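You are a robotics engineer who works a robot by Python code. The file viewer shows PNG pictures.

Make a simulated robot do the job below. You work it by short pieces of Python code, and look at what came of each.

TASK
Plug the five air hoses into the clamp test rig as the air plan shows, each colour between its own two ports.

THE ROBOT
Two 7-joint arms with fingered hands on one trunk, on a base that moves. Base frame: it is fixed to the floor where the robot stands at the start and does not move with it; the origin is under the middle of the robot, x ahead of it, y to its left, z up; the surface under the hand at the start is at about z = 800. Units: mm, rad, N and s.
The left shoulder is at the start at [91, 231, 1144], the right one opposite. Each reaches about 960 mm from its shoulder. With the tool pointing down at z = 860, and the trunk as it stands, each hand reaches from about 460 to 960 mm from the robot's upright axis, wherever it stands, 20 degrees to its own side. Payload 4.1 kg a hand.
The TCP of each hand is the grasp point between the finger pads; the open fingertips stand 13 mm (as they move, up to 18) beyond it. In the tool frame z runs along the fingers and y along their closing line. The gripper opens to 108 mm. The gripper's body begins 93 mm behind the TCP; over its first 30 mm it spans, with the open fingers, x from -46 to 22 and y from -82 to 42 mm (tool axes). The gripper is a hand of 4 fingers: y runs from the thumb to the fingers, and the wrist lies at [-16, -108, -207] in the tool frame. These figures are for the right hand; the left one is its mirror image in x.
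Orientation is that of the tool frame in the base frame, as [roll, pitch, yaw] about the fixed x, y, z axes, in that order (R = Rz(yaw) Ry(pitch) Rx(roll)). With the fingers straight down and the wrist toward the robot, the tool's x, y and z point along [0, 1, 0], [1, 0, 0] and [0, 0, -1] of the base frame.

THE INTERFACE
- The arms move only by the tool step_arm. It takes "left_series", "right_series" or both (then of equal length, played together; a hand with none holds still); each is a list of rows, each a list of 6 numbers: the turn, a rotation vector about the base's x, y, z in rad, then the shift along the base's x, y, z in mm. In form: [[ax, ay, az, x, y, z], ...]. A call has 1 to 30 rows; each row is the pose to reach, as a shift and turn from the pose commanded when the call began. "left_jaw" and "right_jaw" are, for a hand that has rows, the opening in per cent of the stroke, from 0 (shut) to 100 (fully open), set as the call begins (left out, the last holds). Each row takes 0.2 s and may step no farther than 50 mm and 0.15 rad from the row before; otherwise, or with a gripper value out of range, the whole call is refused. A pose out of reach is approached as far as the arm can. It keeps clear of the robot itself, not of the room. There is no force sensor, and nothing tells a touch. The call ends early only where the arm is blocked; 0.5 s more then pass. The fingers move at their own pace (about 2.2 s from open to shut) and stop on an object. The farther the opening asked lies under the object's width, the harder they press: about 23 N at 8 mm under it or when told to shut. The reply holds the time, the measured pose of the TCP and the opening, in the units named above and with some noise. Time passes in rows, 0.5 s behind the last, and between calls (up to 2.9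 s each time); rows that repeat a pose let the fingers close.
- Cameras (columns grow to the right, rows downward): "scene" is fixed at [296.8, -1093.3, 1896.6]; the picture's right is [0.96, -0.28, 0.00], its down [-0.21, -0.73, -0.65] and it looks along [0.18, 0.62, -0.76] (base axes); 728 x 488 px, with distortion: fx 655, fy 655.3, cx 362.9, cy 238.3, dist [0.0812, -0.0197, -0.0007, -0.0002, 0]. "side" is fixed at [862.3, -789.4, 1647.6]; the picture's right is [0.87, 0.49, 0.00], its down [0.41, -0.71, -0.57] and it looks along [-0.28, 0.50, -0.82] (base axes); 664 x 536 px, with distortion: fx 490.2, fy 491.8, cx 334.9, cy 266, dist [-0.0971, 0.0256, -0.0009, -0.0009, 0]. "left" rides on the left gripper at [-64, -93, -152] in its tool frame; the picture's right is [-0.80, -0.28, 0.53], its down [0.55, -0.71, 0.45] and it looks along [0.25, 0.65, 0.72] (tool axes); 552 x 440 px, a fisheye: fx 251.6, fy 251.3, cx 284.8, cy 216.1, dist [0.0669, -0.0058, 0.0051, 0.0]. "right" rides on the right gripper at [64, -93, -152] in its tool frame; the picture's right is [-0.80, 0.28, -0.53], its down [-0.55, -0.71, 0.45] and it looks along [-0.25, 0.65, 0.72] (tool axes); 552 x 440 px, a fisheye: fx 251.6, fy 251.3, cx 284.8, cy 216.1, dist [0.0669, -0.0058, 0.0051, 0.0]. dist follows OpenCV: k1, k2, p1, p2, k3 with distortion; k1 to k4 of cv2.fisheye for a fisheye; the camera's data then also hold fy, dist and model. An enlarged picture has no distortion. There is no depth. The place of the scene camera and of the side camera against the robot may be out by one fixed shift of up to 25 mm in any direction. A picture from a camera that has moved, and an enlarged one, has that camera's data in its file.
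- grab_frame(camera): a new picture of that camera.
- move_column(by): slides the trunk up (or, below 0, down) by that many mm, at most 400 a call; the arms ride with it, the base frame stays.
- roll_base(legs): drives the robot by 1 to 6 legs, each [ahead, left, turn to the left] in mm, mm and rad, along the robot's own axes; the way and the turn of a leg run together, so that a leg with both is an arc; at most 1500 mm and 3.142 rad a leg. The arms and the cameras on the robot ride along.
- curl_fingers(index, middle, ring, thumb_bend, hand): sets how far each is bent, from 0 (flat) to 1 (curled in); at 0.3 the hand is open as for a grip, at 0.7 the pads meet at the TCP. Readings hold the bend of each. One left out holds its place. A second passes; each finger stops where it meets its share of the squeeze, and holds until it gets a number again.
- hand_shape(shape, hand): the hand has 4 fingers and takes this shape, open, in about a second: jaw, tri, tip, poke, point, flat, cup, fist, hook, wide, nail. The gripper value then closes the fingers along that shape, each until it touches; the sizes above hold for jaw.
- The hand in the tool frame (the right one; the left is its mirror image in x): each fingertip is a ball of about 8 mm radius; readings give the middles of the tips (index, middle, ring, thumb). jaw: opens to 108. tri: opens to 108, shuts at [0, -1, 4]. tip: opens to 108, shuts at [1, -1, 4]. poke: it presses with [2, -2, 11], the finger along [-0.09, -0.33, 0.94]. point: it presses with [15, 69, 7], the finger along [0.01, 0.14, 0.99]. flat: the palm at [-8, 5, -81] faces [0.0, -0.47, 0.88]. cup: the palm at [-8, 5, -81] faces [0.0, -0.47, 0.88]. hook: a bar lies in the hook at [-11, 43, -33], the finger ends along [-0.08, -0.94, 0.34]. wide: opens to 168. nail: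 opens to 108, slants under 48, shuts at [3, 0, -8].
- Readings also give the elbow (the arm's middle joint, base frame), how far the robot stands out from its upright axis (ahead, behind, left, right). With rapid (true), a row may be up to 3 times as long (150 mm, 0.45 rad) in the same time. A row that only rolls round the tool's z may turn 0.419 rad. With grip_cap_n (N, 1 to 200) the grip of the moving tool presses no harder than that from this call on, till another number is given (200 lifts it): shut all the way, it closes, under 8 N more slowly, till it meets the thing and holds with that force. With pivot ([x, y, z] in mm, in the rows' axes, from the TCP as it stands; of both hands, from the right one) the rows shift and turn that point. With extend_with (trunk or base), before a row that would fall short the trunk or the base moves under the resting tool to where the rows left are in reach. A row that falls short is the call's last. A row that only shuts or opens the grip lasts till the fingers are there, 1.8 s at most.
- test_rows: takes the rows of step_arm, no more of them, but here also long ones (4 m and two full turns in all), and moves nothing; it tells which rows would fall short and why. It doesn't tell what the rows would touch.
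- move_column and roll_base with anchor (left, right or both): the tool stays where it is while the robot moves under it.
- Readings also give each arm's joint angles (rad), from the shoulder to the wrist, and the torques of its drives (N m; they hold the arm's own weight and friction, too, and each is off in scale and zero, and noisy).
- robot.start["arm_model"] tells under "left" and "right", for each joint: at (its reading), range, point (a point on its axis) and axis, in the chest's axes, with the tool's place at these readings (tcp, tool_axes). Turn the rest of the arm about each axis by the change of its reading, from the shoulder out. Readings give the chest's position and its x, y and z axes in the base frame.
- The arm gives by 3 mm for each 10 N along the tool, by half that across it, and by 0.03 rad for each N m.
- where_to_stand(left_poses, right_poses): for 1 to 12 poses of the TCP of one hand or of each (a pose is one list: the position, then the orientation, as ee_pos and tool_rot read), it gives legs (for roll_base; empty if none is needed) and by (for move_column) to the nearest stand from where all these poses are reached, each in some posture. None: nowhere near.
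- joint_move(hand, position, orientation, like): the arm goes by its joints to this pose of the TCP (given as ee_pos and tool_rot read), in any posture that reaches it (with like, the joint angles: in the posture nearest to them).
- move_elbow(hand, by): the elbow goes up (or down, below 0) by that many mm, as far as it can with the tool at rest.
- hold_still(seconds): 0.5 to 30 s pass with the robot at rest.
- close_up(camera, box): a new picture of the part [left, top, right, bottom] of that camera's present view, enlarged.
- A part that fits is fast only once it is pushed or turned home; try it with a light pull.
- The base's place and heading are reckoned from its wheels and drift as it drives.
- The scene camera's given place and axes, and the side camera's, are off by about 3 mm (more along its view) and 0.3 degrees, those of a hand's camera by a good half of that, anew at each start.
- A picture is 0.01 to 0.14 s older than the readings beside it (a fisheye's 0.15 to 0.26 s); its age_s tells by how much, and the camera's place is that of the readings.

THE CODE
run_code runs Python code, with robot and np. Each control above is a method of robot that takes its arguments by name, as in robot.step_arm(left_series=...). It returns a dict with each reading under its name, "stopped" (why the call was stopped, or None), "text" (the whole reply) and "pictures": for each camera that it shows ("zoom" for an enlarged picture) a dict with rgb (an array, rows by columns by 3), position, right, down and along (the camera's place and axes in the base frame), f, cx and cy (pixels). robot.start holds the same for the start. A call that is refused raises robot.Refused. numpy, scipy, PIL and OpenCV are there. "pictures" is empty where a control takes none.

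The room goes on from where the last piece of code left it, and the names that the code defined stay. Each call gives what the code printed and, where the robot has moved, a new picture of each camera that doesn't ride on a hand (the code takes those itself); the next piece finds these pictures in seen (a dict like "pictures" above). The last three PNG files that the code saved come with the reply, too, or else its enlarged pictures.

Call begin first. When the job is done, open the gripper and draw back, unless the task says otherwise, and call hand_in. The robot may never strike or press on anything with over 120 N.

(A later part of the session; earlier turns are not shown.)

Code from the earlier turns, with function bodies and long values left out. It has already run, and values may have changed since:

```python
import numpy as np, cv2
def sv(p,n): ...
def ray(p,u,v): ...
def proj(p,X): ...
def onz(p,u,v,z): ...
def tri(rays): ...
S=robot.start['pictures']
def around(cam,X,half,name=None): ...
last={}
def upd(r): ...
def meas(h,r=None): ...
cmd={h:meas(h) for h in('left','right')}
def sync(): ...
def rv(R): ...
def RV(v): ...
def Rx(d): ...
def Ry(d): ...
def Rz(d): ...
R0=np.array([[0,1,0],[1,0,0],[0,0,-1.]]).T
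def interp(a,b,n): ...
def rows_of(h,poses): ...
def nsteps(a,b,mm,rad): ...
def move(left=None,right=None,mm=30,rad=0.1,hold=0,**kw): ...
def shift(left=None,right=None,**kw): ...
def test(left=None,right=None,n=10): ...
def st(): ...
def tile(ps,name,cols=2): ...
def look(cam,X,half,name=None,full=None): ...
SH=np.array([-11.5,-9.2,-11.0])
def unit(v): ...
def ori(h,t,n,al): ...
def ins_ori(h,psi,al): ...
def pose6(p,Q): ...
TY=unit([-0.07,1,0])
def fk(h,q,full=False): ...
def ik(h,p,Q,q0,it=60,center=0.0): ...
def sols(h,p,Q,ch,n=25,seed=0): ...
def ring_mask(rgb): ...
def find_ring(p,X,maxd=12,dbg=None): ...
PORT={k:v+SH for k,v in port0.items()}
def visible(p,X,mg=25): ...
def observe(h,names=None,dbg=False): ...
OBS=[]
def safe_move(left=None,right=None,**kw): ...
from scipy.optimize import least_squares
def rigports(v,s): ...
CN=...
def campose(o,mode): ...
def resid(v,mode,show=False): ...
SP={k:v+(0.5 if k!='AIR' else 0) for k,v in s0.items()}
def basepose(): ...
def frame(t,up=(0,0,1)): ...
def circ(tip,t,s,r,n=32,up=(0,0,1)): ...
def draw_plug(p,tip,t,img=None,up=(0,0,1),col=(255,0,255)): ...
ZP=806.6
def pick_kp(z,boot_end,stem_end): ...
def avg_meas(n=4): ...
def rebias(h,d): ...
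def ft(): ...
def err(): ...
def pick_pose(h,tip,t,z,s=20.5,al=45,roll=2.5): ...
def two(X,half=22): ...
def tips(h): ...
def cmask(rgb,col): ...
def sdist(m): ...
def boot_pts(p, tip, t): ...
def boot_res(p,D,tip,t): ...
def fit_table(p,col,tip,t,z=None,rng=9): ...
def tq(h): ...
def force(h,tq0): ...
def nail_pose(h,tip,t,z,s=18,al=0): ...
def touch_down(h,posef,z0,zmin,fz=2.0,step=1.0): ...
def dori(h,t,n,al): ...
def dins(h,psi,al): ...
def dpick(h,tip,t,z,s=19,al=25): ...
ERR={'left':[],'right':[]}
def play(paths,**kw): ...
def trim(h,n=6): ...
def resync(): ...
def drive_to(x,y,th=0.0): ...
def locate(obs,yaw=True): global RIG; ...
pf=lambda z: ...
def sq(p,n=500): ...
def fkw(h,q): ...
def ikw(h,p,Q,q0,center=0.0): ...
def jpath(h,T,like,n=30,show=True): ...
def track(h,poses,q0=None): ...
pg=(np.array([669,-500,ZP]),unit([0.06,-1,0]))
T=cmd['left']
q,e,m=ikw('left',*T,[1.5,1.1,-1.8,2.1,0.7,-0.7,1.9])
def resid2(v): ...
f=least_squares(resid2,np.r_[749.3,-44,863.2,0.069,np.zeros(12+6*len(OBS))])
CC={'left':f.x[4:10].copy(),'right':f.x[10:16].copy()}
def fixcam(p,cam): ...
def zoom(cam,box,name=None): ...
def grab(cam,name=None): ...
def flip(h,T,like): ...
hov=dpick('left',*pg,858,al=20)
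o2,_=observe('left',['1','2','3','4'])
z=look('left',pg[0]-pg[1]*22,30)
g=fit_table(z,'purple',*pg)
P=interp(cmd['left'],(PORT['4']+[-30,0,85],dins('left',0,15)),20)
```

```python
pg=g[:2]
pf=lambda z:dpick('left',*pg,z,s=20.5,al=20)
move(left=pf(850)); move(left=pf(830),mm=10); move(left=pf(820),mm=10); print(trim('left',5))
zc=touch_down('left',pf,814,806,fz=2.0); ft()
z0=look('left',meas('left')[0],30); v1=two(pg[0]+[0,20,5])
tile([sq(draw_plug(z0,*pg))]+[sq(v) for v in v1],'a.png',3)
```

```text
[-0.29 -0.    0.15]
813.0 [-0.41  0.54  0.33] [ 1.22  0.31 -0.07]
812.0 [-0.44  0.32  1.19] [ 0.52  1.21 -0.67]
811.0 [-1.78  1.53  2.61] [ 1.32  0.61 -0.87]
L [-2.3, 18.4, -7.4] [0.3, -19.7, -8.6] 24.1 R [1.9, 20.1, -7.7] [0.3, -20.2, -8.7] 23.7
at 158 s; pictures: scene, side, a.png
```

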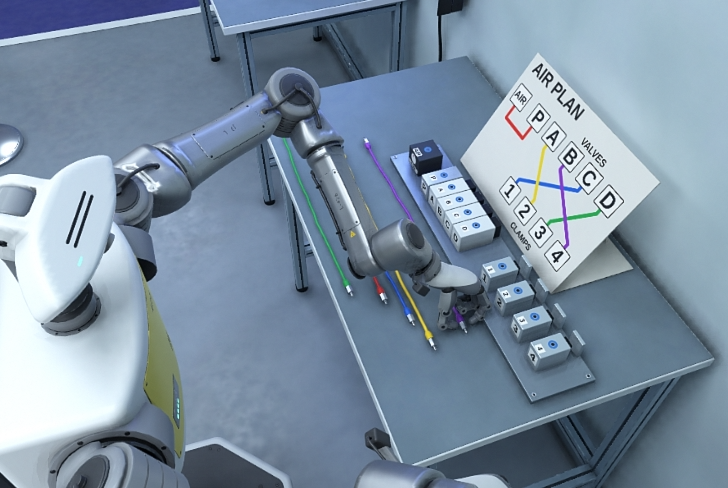

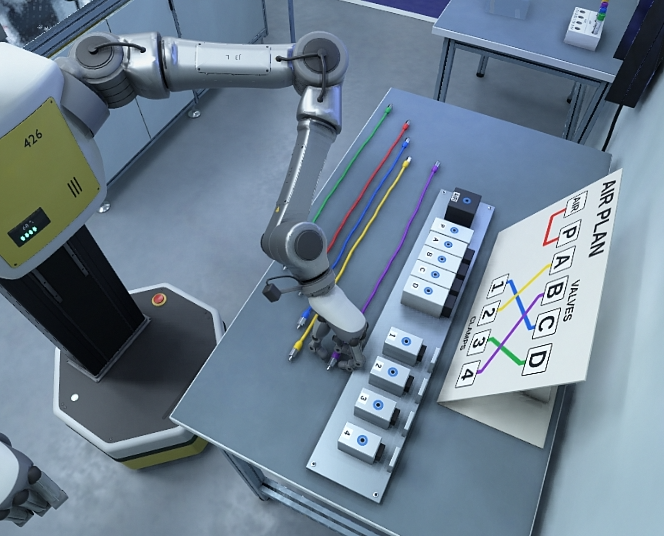

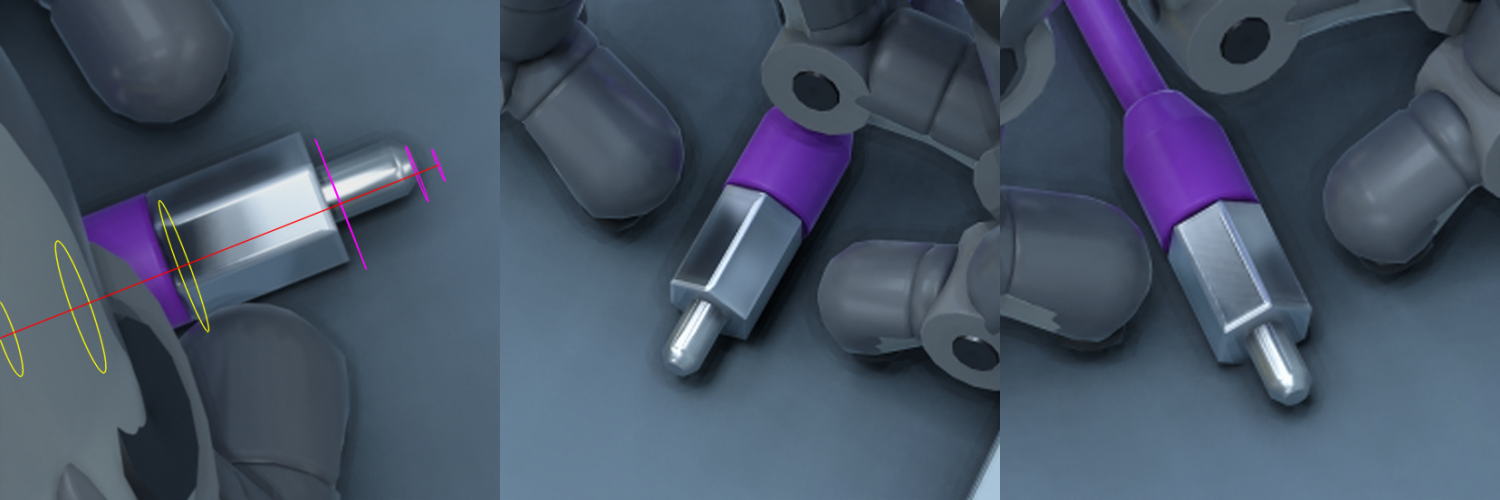

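```python
t0=tq('left')
for z in(809.5,808.5,807.7):
    move(left=pf(z),hold=1); print(z,force('left',t0),meas('left')[0]-cmd['left'][0])
shift(left=[0,0,0],left_jaw=0,grip_cap_n=5,hold=4); ft()
z0=look('left',meas('left')[0],30)
shift(left=[0,0,4],grip_cap_n=10,hold=2); ft()
shift(left=[0,0,24],mm=8); ft()
z1=look('left',meas('left')[0],30)
if last['left_fingertips'][0][1]-last['left_fingertips'][3][1]>16:
    safe_move(left=(cmd['left'][0]+[0,-20,80],cmd['left'][1]),mm=15); ft()
    safe_move(left=(PORT['4']+[-30,0,85],dins('left',0,15)),mm=15,rad=0.08,hold=2); ft(); st()
z2=look('left',meas('left')[0],30)
tile([sq(z0),sq(z1),sq(z2)],'a.png',3); grab('left','b.png')
```

```text
809.5 [ 0.42  0.1  -0.59] [0.72 0.71 0.13]
808.5 [-0.76 -0.01  0.05] [1.12 1.21 0.13]
807.7 [-0.02 -0.53  0.67] [1.12 1.41 0.83]
L [-2.9, 11.6, -8.6] [-1.9, -12.4, -8.9] 8.2 R [1.9, 20.1, -7.7] [0.3, -20.2, -8.7] 23.7
L [-3.0, 10.9, -7.9] [-2.0, -10.8, -9.4] 5.2 R [1.9, 20.1, -7.7] [0.3, -20.2, -8.7] 23.7
L [-3.0, 10.9, -7.9] [-2.0, -10.8, -9.4] 5.2 R [1.9, 20.1, -7.7] [0.3, -20.2, -8.7] 23.7
L [-3.0, 10.9, -7.9] [-2.0, -10.8, -9.4] 5.3 R [1.9, 20.1, -7.7] [0.3, -20.2, -8.7] 23.7
L [-3.0, 10.9, -7.9] [-2.0, -12.6, -8.8] 4.9 R [1.9, 20.1, -7.7] [0.3, -20.2, -8.7] 23.7
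left [ 756.6 -598.1  947.2] err [ 0.59  0.59 -1.  ] rot err deg [0.03 0.29 0.21] w 4.9 q [1.768, 0.639, -2.168, 1.77, -0.391, -0.859, 1.127] elb [480.1, -248.7, 1222.7]
right [ 489.7 -879.2 1018.5] err [ 1.   0.  -0.8] rot err deg [ 0.23 -0.03  0.07] w 23.7 q [2.133, 1.784, -1.948, 2.274, -1.726, 1.035, -2.182] elb [165.1, -1146.4, 1284.3]
base [23.9, -557.0, -0.002] chest [24.8, -561.1, 1116.5] t 172.1
at 173 s; pictures: scene, side, a.png, b.png
```

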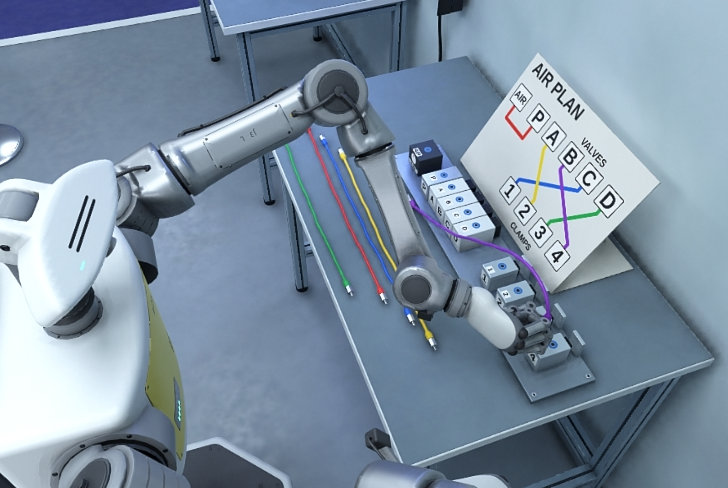

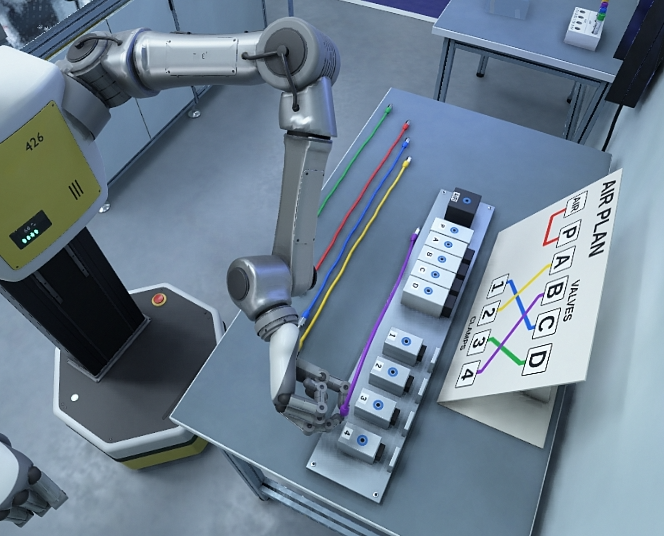

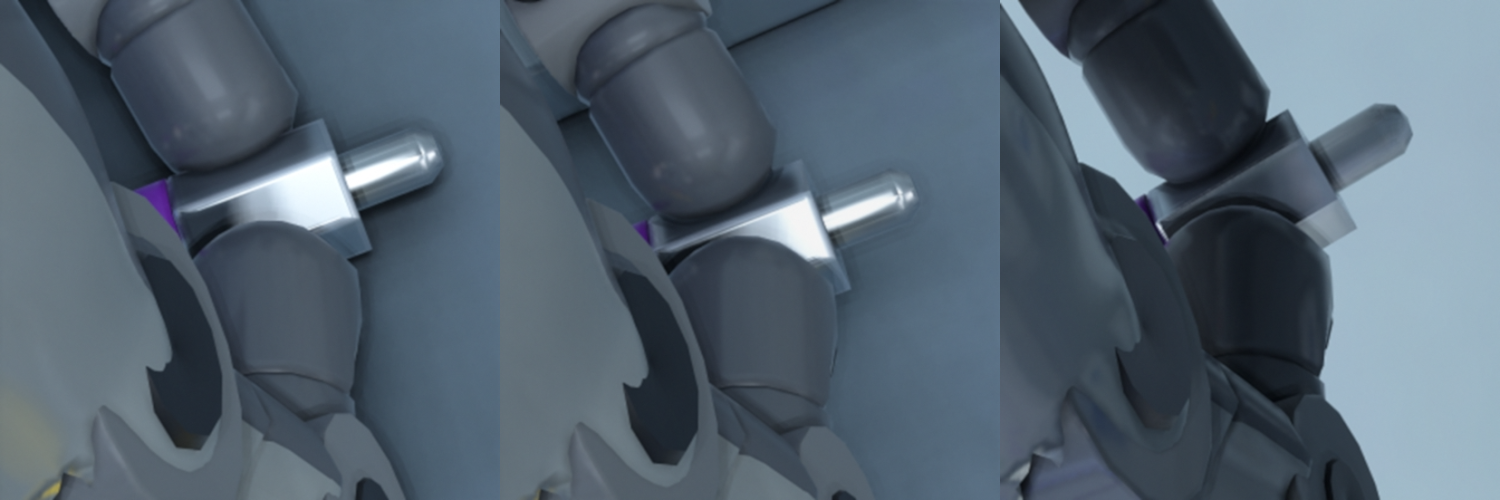

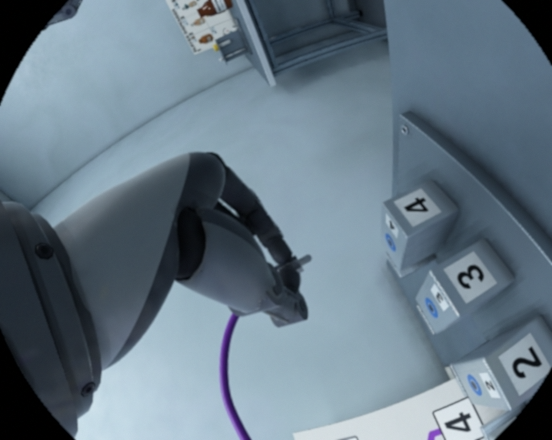

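```python
FULL={h:grab(h) for h in cmd}
def predcam(h,T):
    p=dict(FULL[h]); p['position']=T[0]+T[1]@CN[h][0]; R=T[1]@CN[h][1]; p['right'],p['down'],p['along']=R.T; return p
for T in[(np.array([820,-770,900.]),dins('right',40,55)),(np.array([800,-760,880.]),dins('right',50,60)),(np.array([830,-760,900.]),dins('right',30,45)),(np.array([820,-760,870.]),Rz(60)@R0)]:
    c=predcam('right',T); d=PORT['4']-c['position']
    P=interp(cmd['right'],T,20)
    print(c['position'],proj(c,PORT['4']),d,track('right',P)[-1],robot.test_rows(right_series=rows_of('right',P))['text'][:100])
```

```text
[ 784.18 -933.88  987.8 ] [311.67 217.66] [   1.83  335.19 -124.6 ] (array([ 1.76,  0.37, -0.2 ,  0.03, -1.67,  1.69, -3.  ]), np.float64(1126.8649491644096), np.float64(0.0)) right hand would fall short: row 7, 8, 9, 10, 11, 12, 13, 14, 15, 16, 17, 18, 19, 20 (row 7: joint 7
[ 797.99 -920.99  979.64] [332.52 252.93] [ -11.98  322.3  -116.44] (array([ 1.8 ,  0.46,  0.14,  0.03, -1.86,  1.78, -3.  ]), np.float64(1193.9993254004), np.float64(0.0)) right hand would fall short: row 6, 7, 8, 9, 10, 11, 12, 13, 14, 15, 16, 17, 18, 19, 20 (row 6: join
[ 755.38 -922.51  962.23] [297.17 186.95] [ 30.63 323.82 -99.03] (array([ 1.68,  0.38, -0.29,  0.03, -1.56,  1.57, -3.  ]), np.float64(1100.4085249812545), np.float64(0.0)) right hand would fall short: row 8, 9, 10 (row 8: joint 7 at its end (1 is at the shoulder); short b
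[ 718.07 -808.54 1022.  ] [225.8 112.5] [  67.94  209.85 -158.8 ] (array([ 1.29,  0.52, -0.67,  0.3 , -1.54,  1.26, -3.  ]), np.float64(458.93681824596877), np.float64(0.0)) right hand would fall short: row 11, 12, 13, 14, 15, 16, 17, 18, 19, 20 (row 11: joint 7 at its end
at 178 s; pictures: scene, side
```

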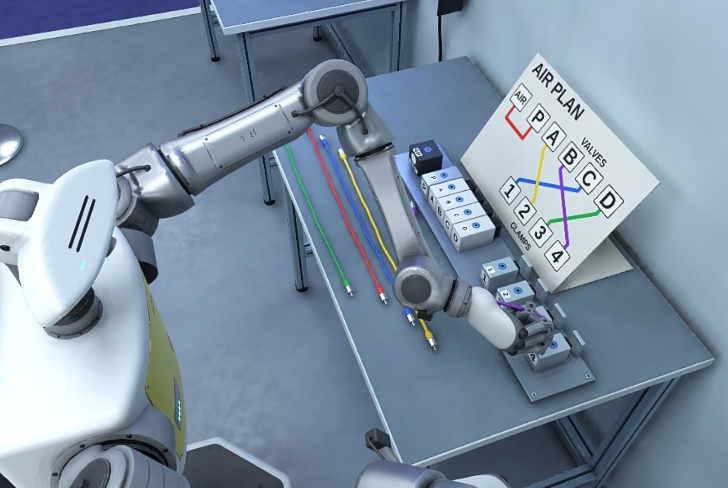

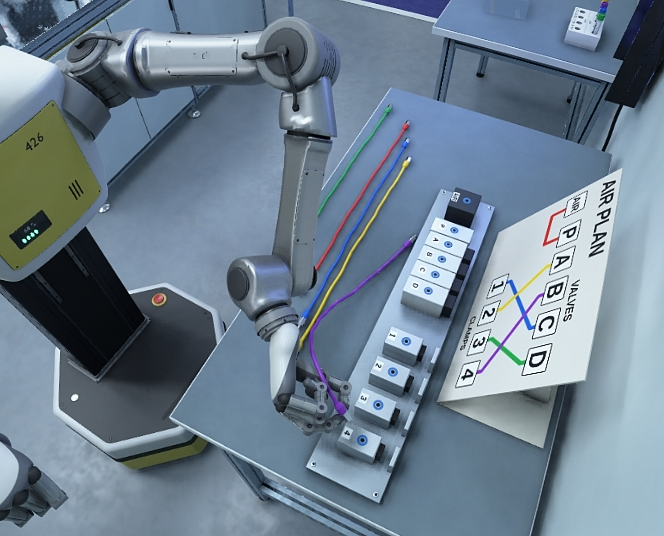

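```python
T=(np.array([640,-880,1010.]),R0)
safe_move(right=T); flip('right',T,[1.6,1.2,-1.7,2.2,1.2,-1.0,1.2])
for T in[(np.array([830,-800,880.]),dins('right',10,45)),(np.array([830,-790,880.]),dins('right',0,40)),(np.array([820,-800,870.]),dins('right',15,55))]:
    c=predcam('right',T); d=PORT['4']-c['position']
    P=interp(cmd['right'],T,20)
    print(c['position'],proj(c,PORT['4']),d,track('right',P)[-1],robot.test_rows(right_series=rows_of('right',P))['text'][:100])
ft(); tile([sq(look('left',meas('left')[0],30)),sq(grab('left'))],'a.png')
```

```text
to [ 1.68  1.51 -1.65  2.2   1.16 -1.01  1.22] 0.0 0.31
[ 704.3  -927.19  942.23] [314.34 138.11] [ 81.71 328.5  -79.03] (array([ 1.68,  0.92, -2.4 ,  1.3 ,  0.77,  0.64, -0.04]), np.float64(7.387095299564344e-05), np.float64(0.16984749170546287)) every row is in reach
right fingertips at the last pose, as now bent (base frame): [[818.0, -782.0, 
[ 679.29 -893.77  928.68] [310.72 115.74] [106.72 295.08 -65.48] (array([ 1.41,  1.06, -1.86,  1.44,  0.39,  0.24,  0.13]), np.float64(4.239263397811954e-05), np.float64(0.7025331628369416)) every row is in reach
right fingertips at the last pose, as now bent (base frame): [[821.0, -771.0, 
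[ 718.27 -933.39  957.8 ] [327.36 157.46] [ 67.74 334.7  -94.6 ] (array([ 1.26,  0.92, -1.17,  1.16,  2.23, -0.97, -1.89]), np.float64(0.000226803406242149), np.float64(0.6369845551290889)) every row is in reach
right fingertips at the last pose, as now bent (base frame): [[808.0, -783.0, 
L [-2.7, 5.0, -7.4] [-3.5, -5.0, -8.2] 0.0 R [1.9, 20.1, -7.7] [0.3, -20.2, -8.7] 23.7
at 186 s; pictures: scene, side, a.png
```

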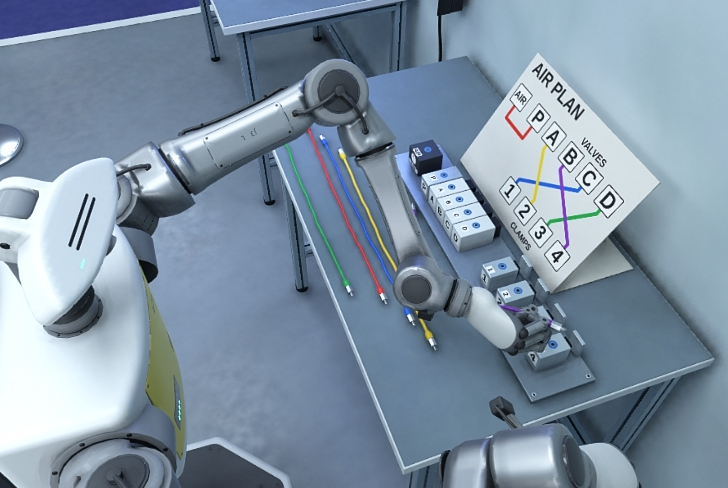

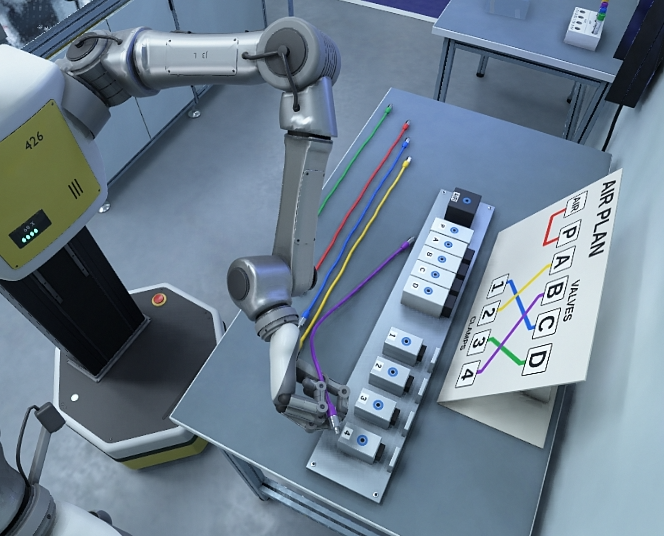

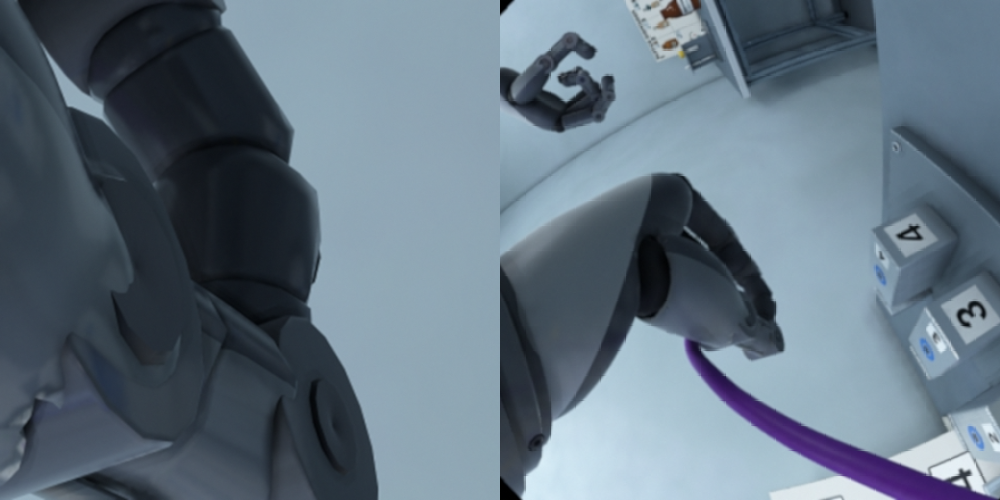

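```python
p=meas('left')[0]+[0,0,15]
V=two(p,45); zr=look('right',p,60)
tile([sq(v) for v in V]+[sq(zr)],'a.png',3); grab('right','b.png')
```

```text
at 189 s; pictures: a.png, b.png
```

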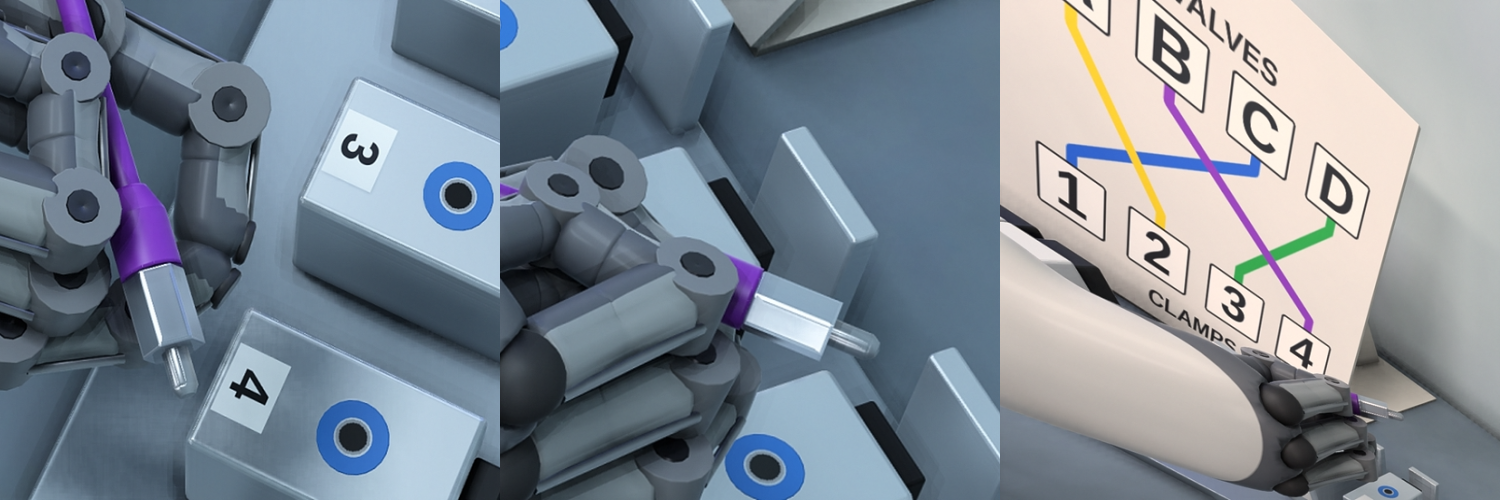

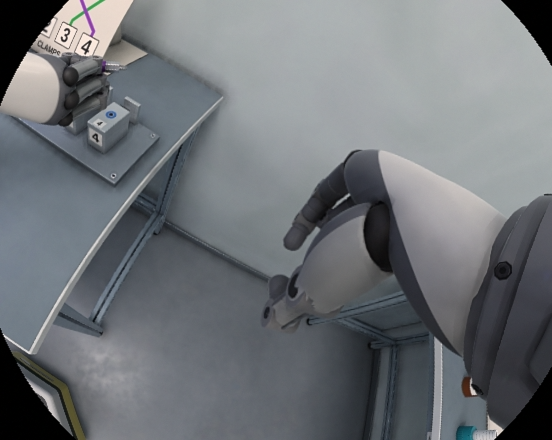

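```python
safe_move(right=(np.array([600,-900,1020.]),R0))
safe_move(left=(np.array([660,-570,915.]),dins('left',10,30)),mm=12,rad=0.06)
T=(np.array([660,-560,822.]),dori('left',-TY,[0,0,-1],10))
P=interp(cmd['left'],T,30)
print([ (p+Q@CN['left'][0]).round(0).tolist() for p,Q in P[::5]])
print(robot.test_rows(left_series=rows_of('left',P))['text'][:100])
play({'left':P[:15]})
tile([sq(v) for v in two(meas('left')[0],70)],'a.png')
```

```text
[[502.0, -467.0, 934.0], [486.0, -503.0, 933.0], [482.0, -538.0, 939.0], [491.0, -569.0, 950.0], [511.0, -591.0, 964.0], [541.0, -603.0, 976.0]]
every row is in reach
left fingertips at the last pose, as now bent (base frame): [[665.0, -561.0, 8
at 198 s; pictures: scene, side, a.png
```

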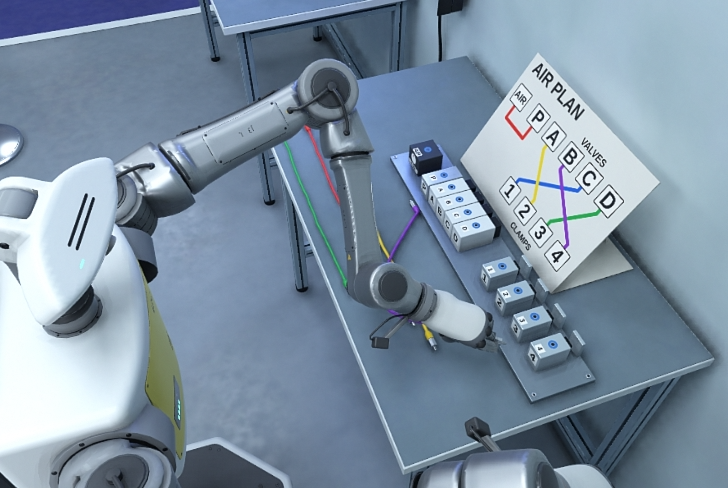

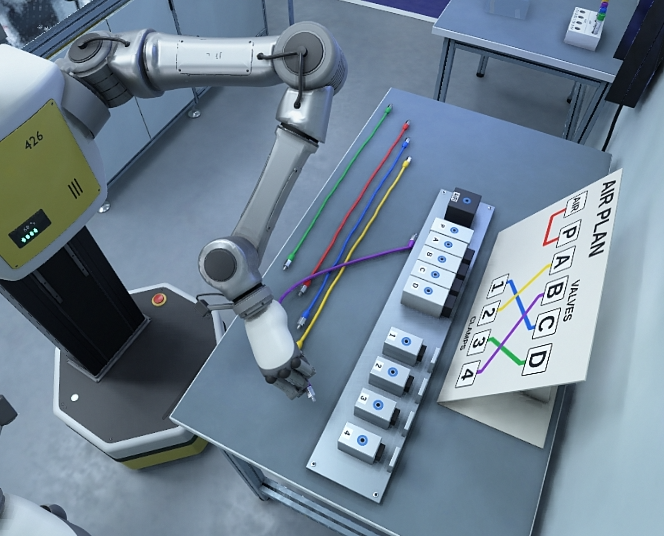

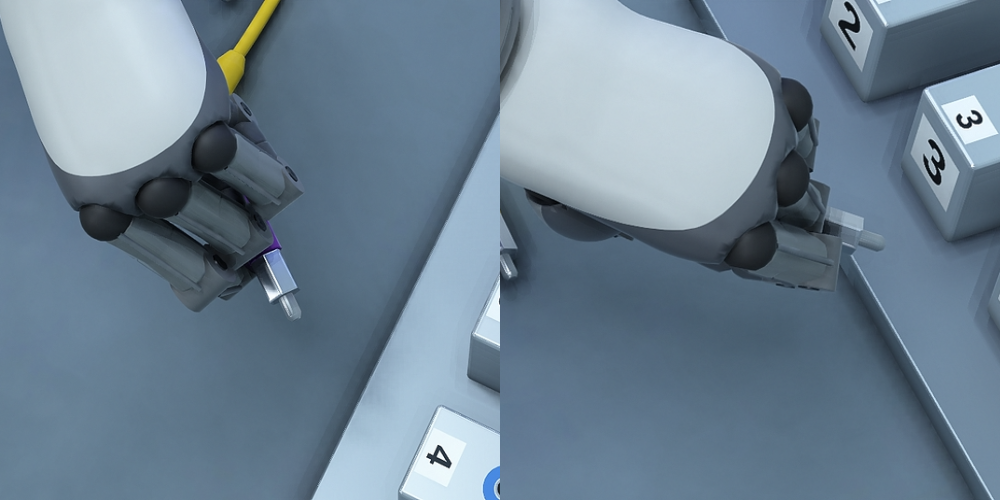

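```python
a=zoom('side',[385,220,445,268]); b=zoom('scene',[385,185,445,230])
tile([sq(a),sq(b),sq(grab('left'))],'a.png',3); ft()
```

```text
L [-2.7, 5.0, -7.4] [-3.5, -5.0, -8.2] 0.0 R [1.9, 20.1, -7.7] [0.3, -20.2, -8.7] 23.7
at 202 s; pictures: a.png
```

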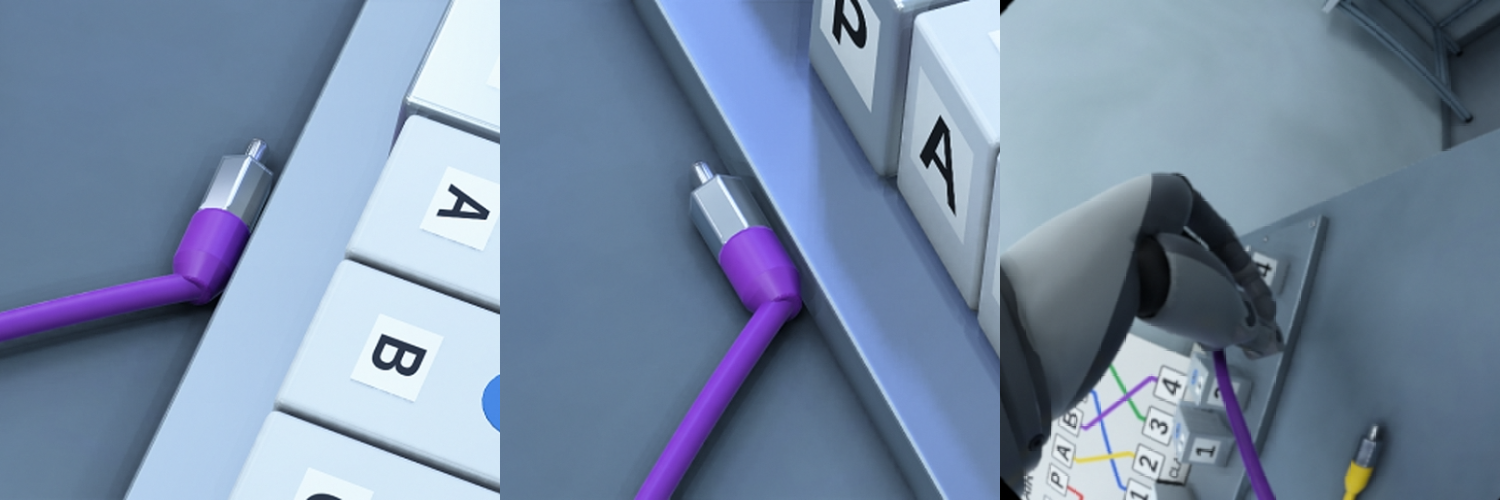

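```python
T=(np.array([640,-610,825.]),Rz(-25)@dori('left',-TY,[0,0,-1],10))
safe_move(left=T,mm=8,rad=0.06)
tile([sq(v) for v in two(meas('left')[0],70)]+[sq(grab('left'))],'a.png',3)
```

```text
at 208 s; pictures: scene, side, a.png
```

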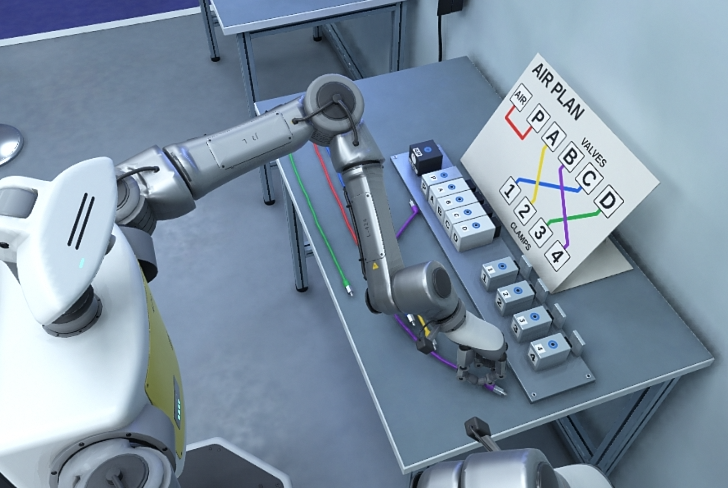

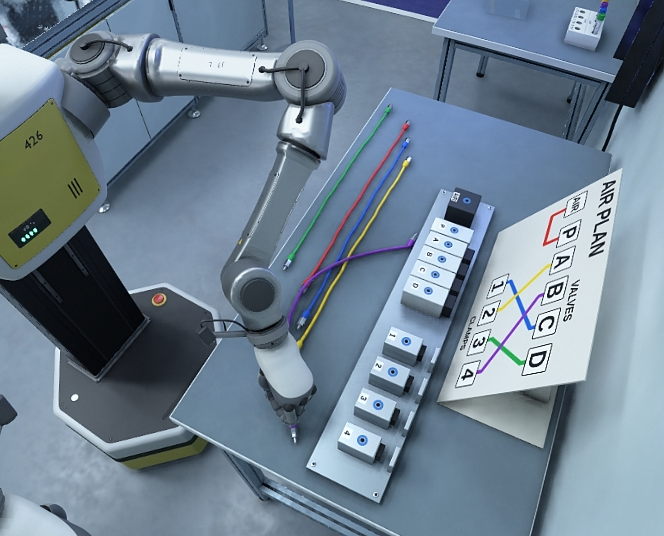

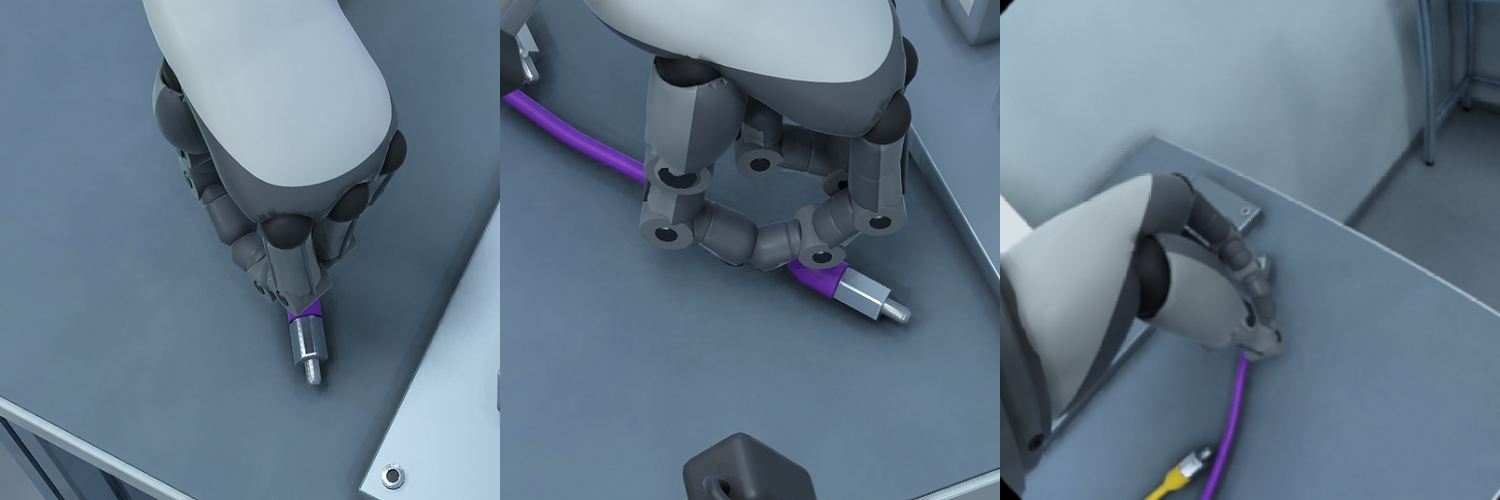

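```python
shift(left=[0,0,40],mm=12); shift(left=[0,0,10],left_jaw=21,hold=3)
V=two(np.array([660,-600,807.]),30)
tip=tri([ray(S['side'],294,441),ray(S['scene'],505,394)])[0]+SH; print(tip)
tip=onz(S['side'],295,442,ZP-SH[2])+SH; b=onz(S['side'],293,400,ZP-SH[2])+SH; pg=(tip,unit(tip-b)); print(pg)
def view_pose(h,tip,t,al=20):
    p,Q=dpick(h,tip,t,858,al=al); return p-unit(t)*55-Q[:,1]*10,Q
safe_move(left=view_pose('left',*pg),hold=1)
z=look('left',pg[0]-pg[1]*22,36); g=fit_table(z,'purple',*pg); print(g)
tile([sq(draw_plug(z,g[0],g[1])),sq(grab('left'))],'a.png')
```

```text
[ 682.38 -639.96  810.97]
(array([ 683.71, -639.44,  806.6 ]), array([ 0.57, -0.82,  0.  ]))
(array([ 688.76, -642.6 ,  806.6 ]), array([ 0.67, -0.75,  0.  ]), 0.21305130615800233)
at 215 s; pictures: scene, side, a.png
```

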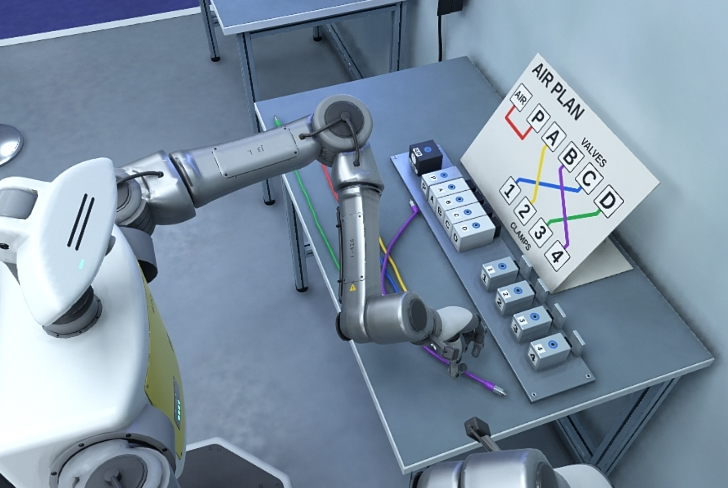

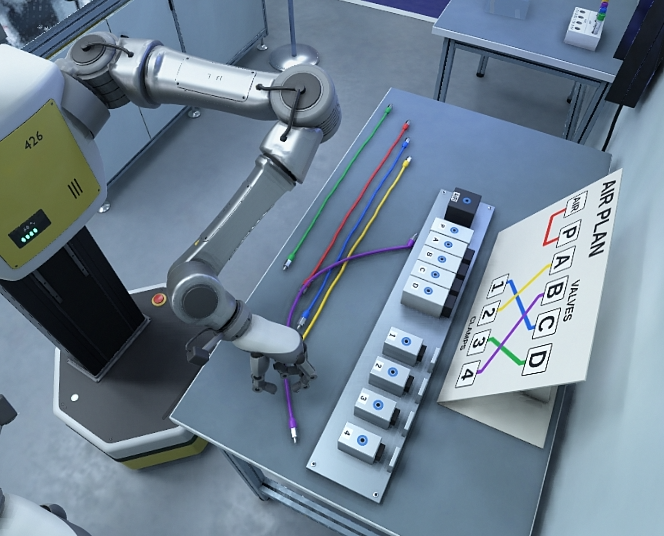

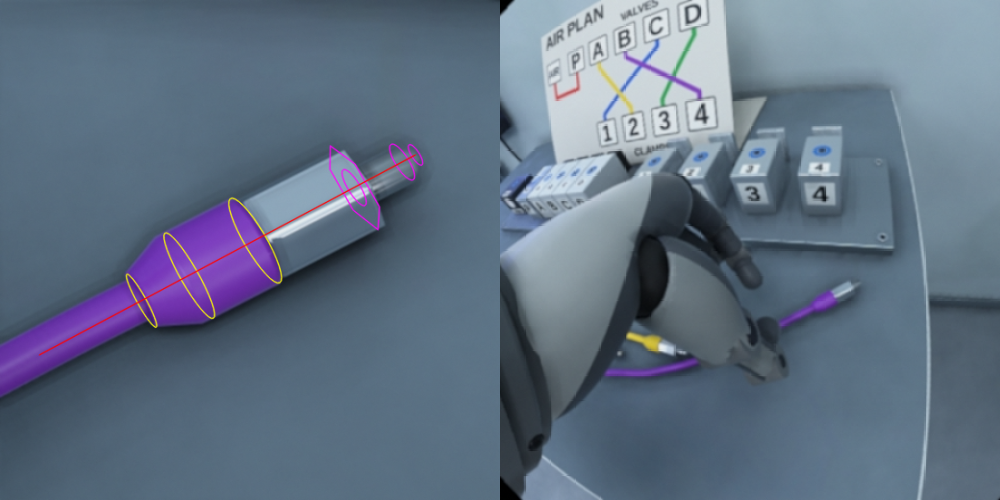

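```python
def gap(h): return last[h+'_fingertips'][0][1]-last[h+'_fingertips'][3][1]
def grasp(h,pg,al=20,s=20.5,cap=10,off=(0,0,0)):
    pf=lambda z:(lambda T:(T[0]+np.array(off,float),T[1]))(dpick(h,*pg,z,s=s,al=al))
    if not safe_move(**{h:pf(850)},mm=20): return
    move(**{h:pf(830)},mm=10); move(**{h:pf(818)},mm=10); trim(h,5)
    move(**{h:pf(813)},hold=1); t0=tq(h); move(**{h:pf(812)}); t0=(t0+tq(h))/2
    for z in(809.5,808.3,807.3,806.5):
        move(**{h:pf(z)},hold=1); F=force(h,t0); e=meas(h)[0]-cmd[h][0]; print(z,F,e)
        if F[2]>3.0 or (F[2]>1.8 and z<808): break
    z0=look(h,meas(h)[0],30)
    shift(**{h:[0,0,0],h+'_jaw':0},grip_cap_n=5,hold=4); print('gap',gap(h))
    z1=look(h,meas(h)[0],30)
    shift(**{h:[0,0,4]},grip_cap_n=cap,hold=1); shift(**{h:[0,0,24]},mm=8); print('gap',gap(h))
    z2=look(h,meas(h)[0],30)
    return [sq(z0),sq(z1),sq(z2)]
pg=g[:2]
ims=grasp('left',pg); tile(ims,'a.png',3)
if gap('left')>16:
    safe_move(left=(np.array([560,-680,880.]),dori('left',[0.1,-1,0],[0,0,-1],20)),mm=12,rad=0.06); print(gap('left'))
```

```text
809.5 [-0.8  -0.22  1.08] [1.14 0.28 0.83]
808.3 [-0.49  0.26  2.67] [ 1.14 -0.12  1.63]
807.3 [-0.09 -0.01  4.65] [0.14 0.38 1.33]
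gap 23.0
gap 22.299999999999997
22.299999999999997
at 228 s; pictures: scene, side, a.png
```

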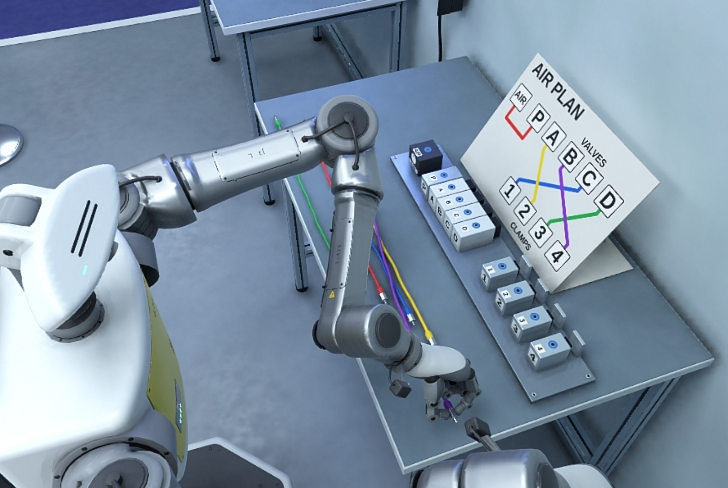

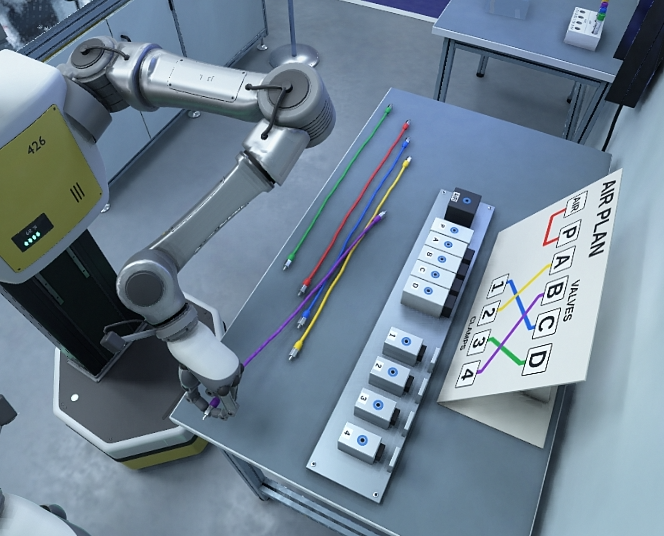

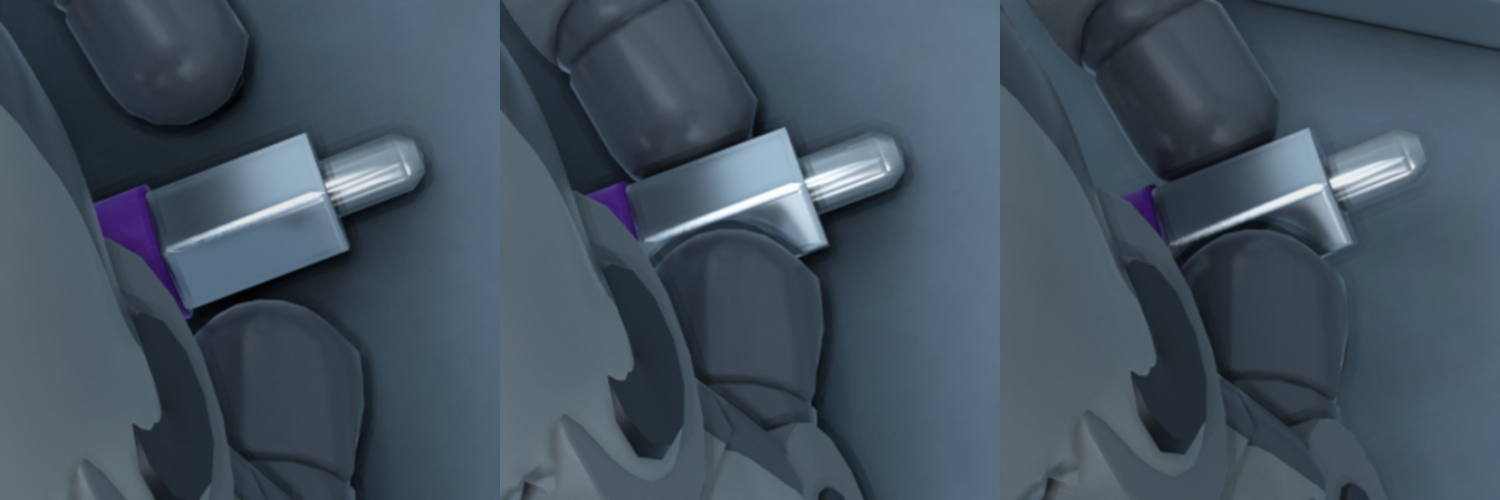

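```python
safe_move(left=(np.array([678,-660,865.]),dori('left',[0.09,-1,0],[0,0,-1],17)),mm=10,rad=0.06); print(gap('left'))
```

```text
22.299999999999997
at 234 s; pictures: scene, side
```

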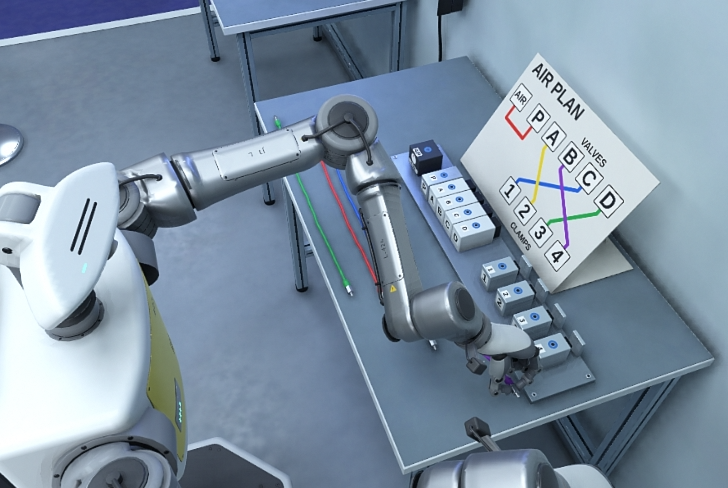

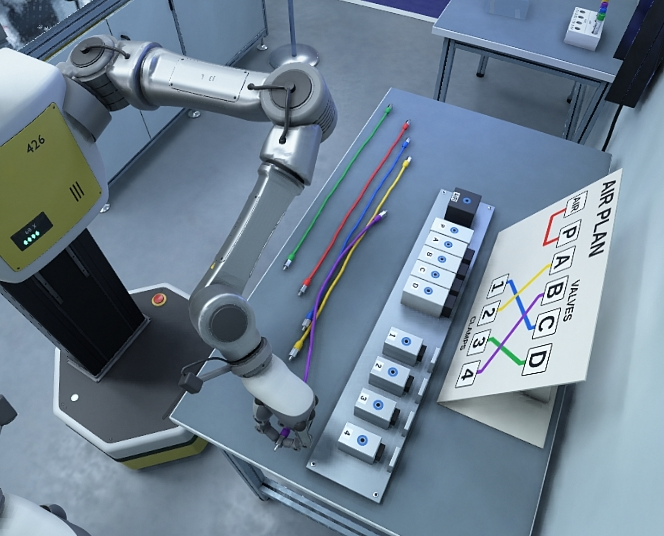

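```python
def tipup(h,az,el,al=15):
    # plug tip direction with azimuth az (deg from +X) and elevation el; fingers below it
    a,e=np.radians(az),np.radians(el); hdir=np.array([np.cos(a),np.sin(a),0])
    return dori(h,hdir*np.cos(e)+np.array([0,0,np.sin(e)]),hdir*np.sin(e)-np.array([0,0,np.cos(e)]),al)
safe_move(left=(np.array([700,-610,1010.]),tipup('left',-75,25)),mm=15,rad=0.06)
safe_move(left=(np.array([830,-600,1010.]),tipup('left',-62,25)),mm=12,rad=0.06); print(gap('left')); st()
```

```text
22.299999999999997
left [ 829.  -600.9 1012.7] err [-1.  -0.9  2.7] rot err deg [0.05 0.16 0.05] w 6.6 q [1.618, 0.672, -1.531, 1.604, 0.785, -0.993, 2.354] elb [481.2, -230.1, 1182.8]
right [ 600.9 -899.3 1021.3] err [0.9 0.7 1.3] rot err deg [0.11 0.09 0.01] w 23.7 q [1.658, 1.641, -1.566, 2.316, 1.211, -1.052, 1.18] elb [226.6, -1135.1, 1254.2]
base [23.9, -557.0, -0.002] chest [26.2, -560.1, 1110.3] t 240.9
at 241 s; pictures: scene, side
```

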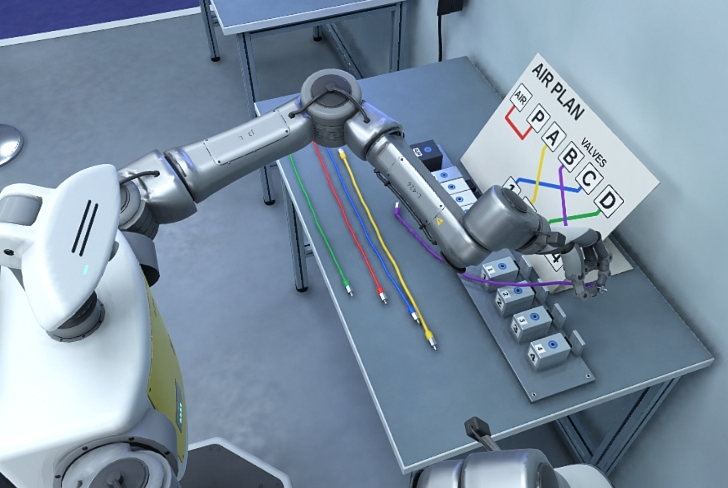

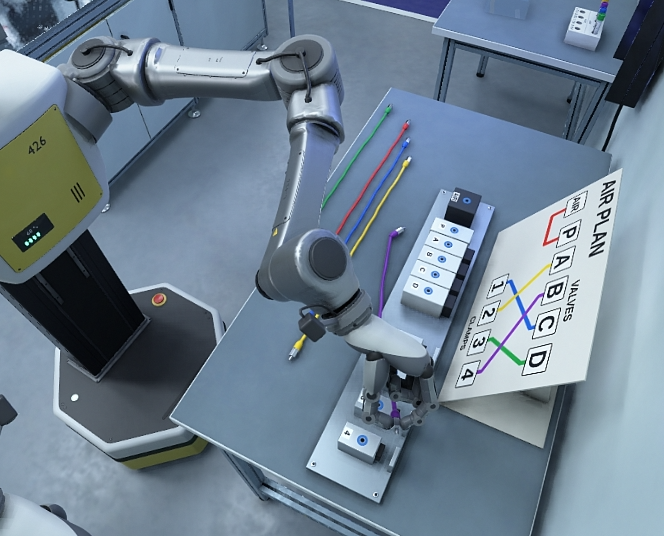

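```python
safe_move(left=(np.array([700,-665,930.]),tipup('left',-84,10)),mm=12,rad=0.06)
safe_move(left=(np.array([680,-684,830.]),tipup('left',-86,0)),mm=10,rad=0.06)
move(left=(np.array([680,-684,806.]),None),mm=6); 
shift(left=[0,0,0],left_jaw=21,hold=4); shift(left=[0,0,40],mm=10)
safe_move(left=(np.array([560,-380,1020.]),dori('left',-TY,[0,0,-1],10)),mm=35)
a=zoom('side',[365,205,425,253]); b=zoom('scene',[370,180,430,225]); tile([sq(a),sq(b)],'a.png')
```

```text
at 255 s; pictures: scene, side, a.png
```

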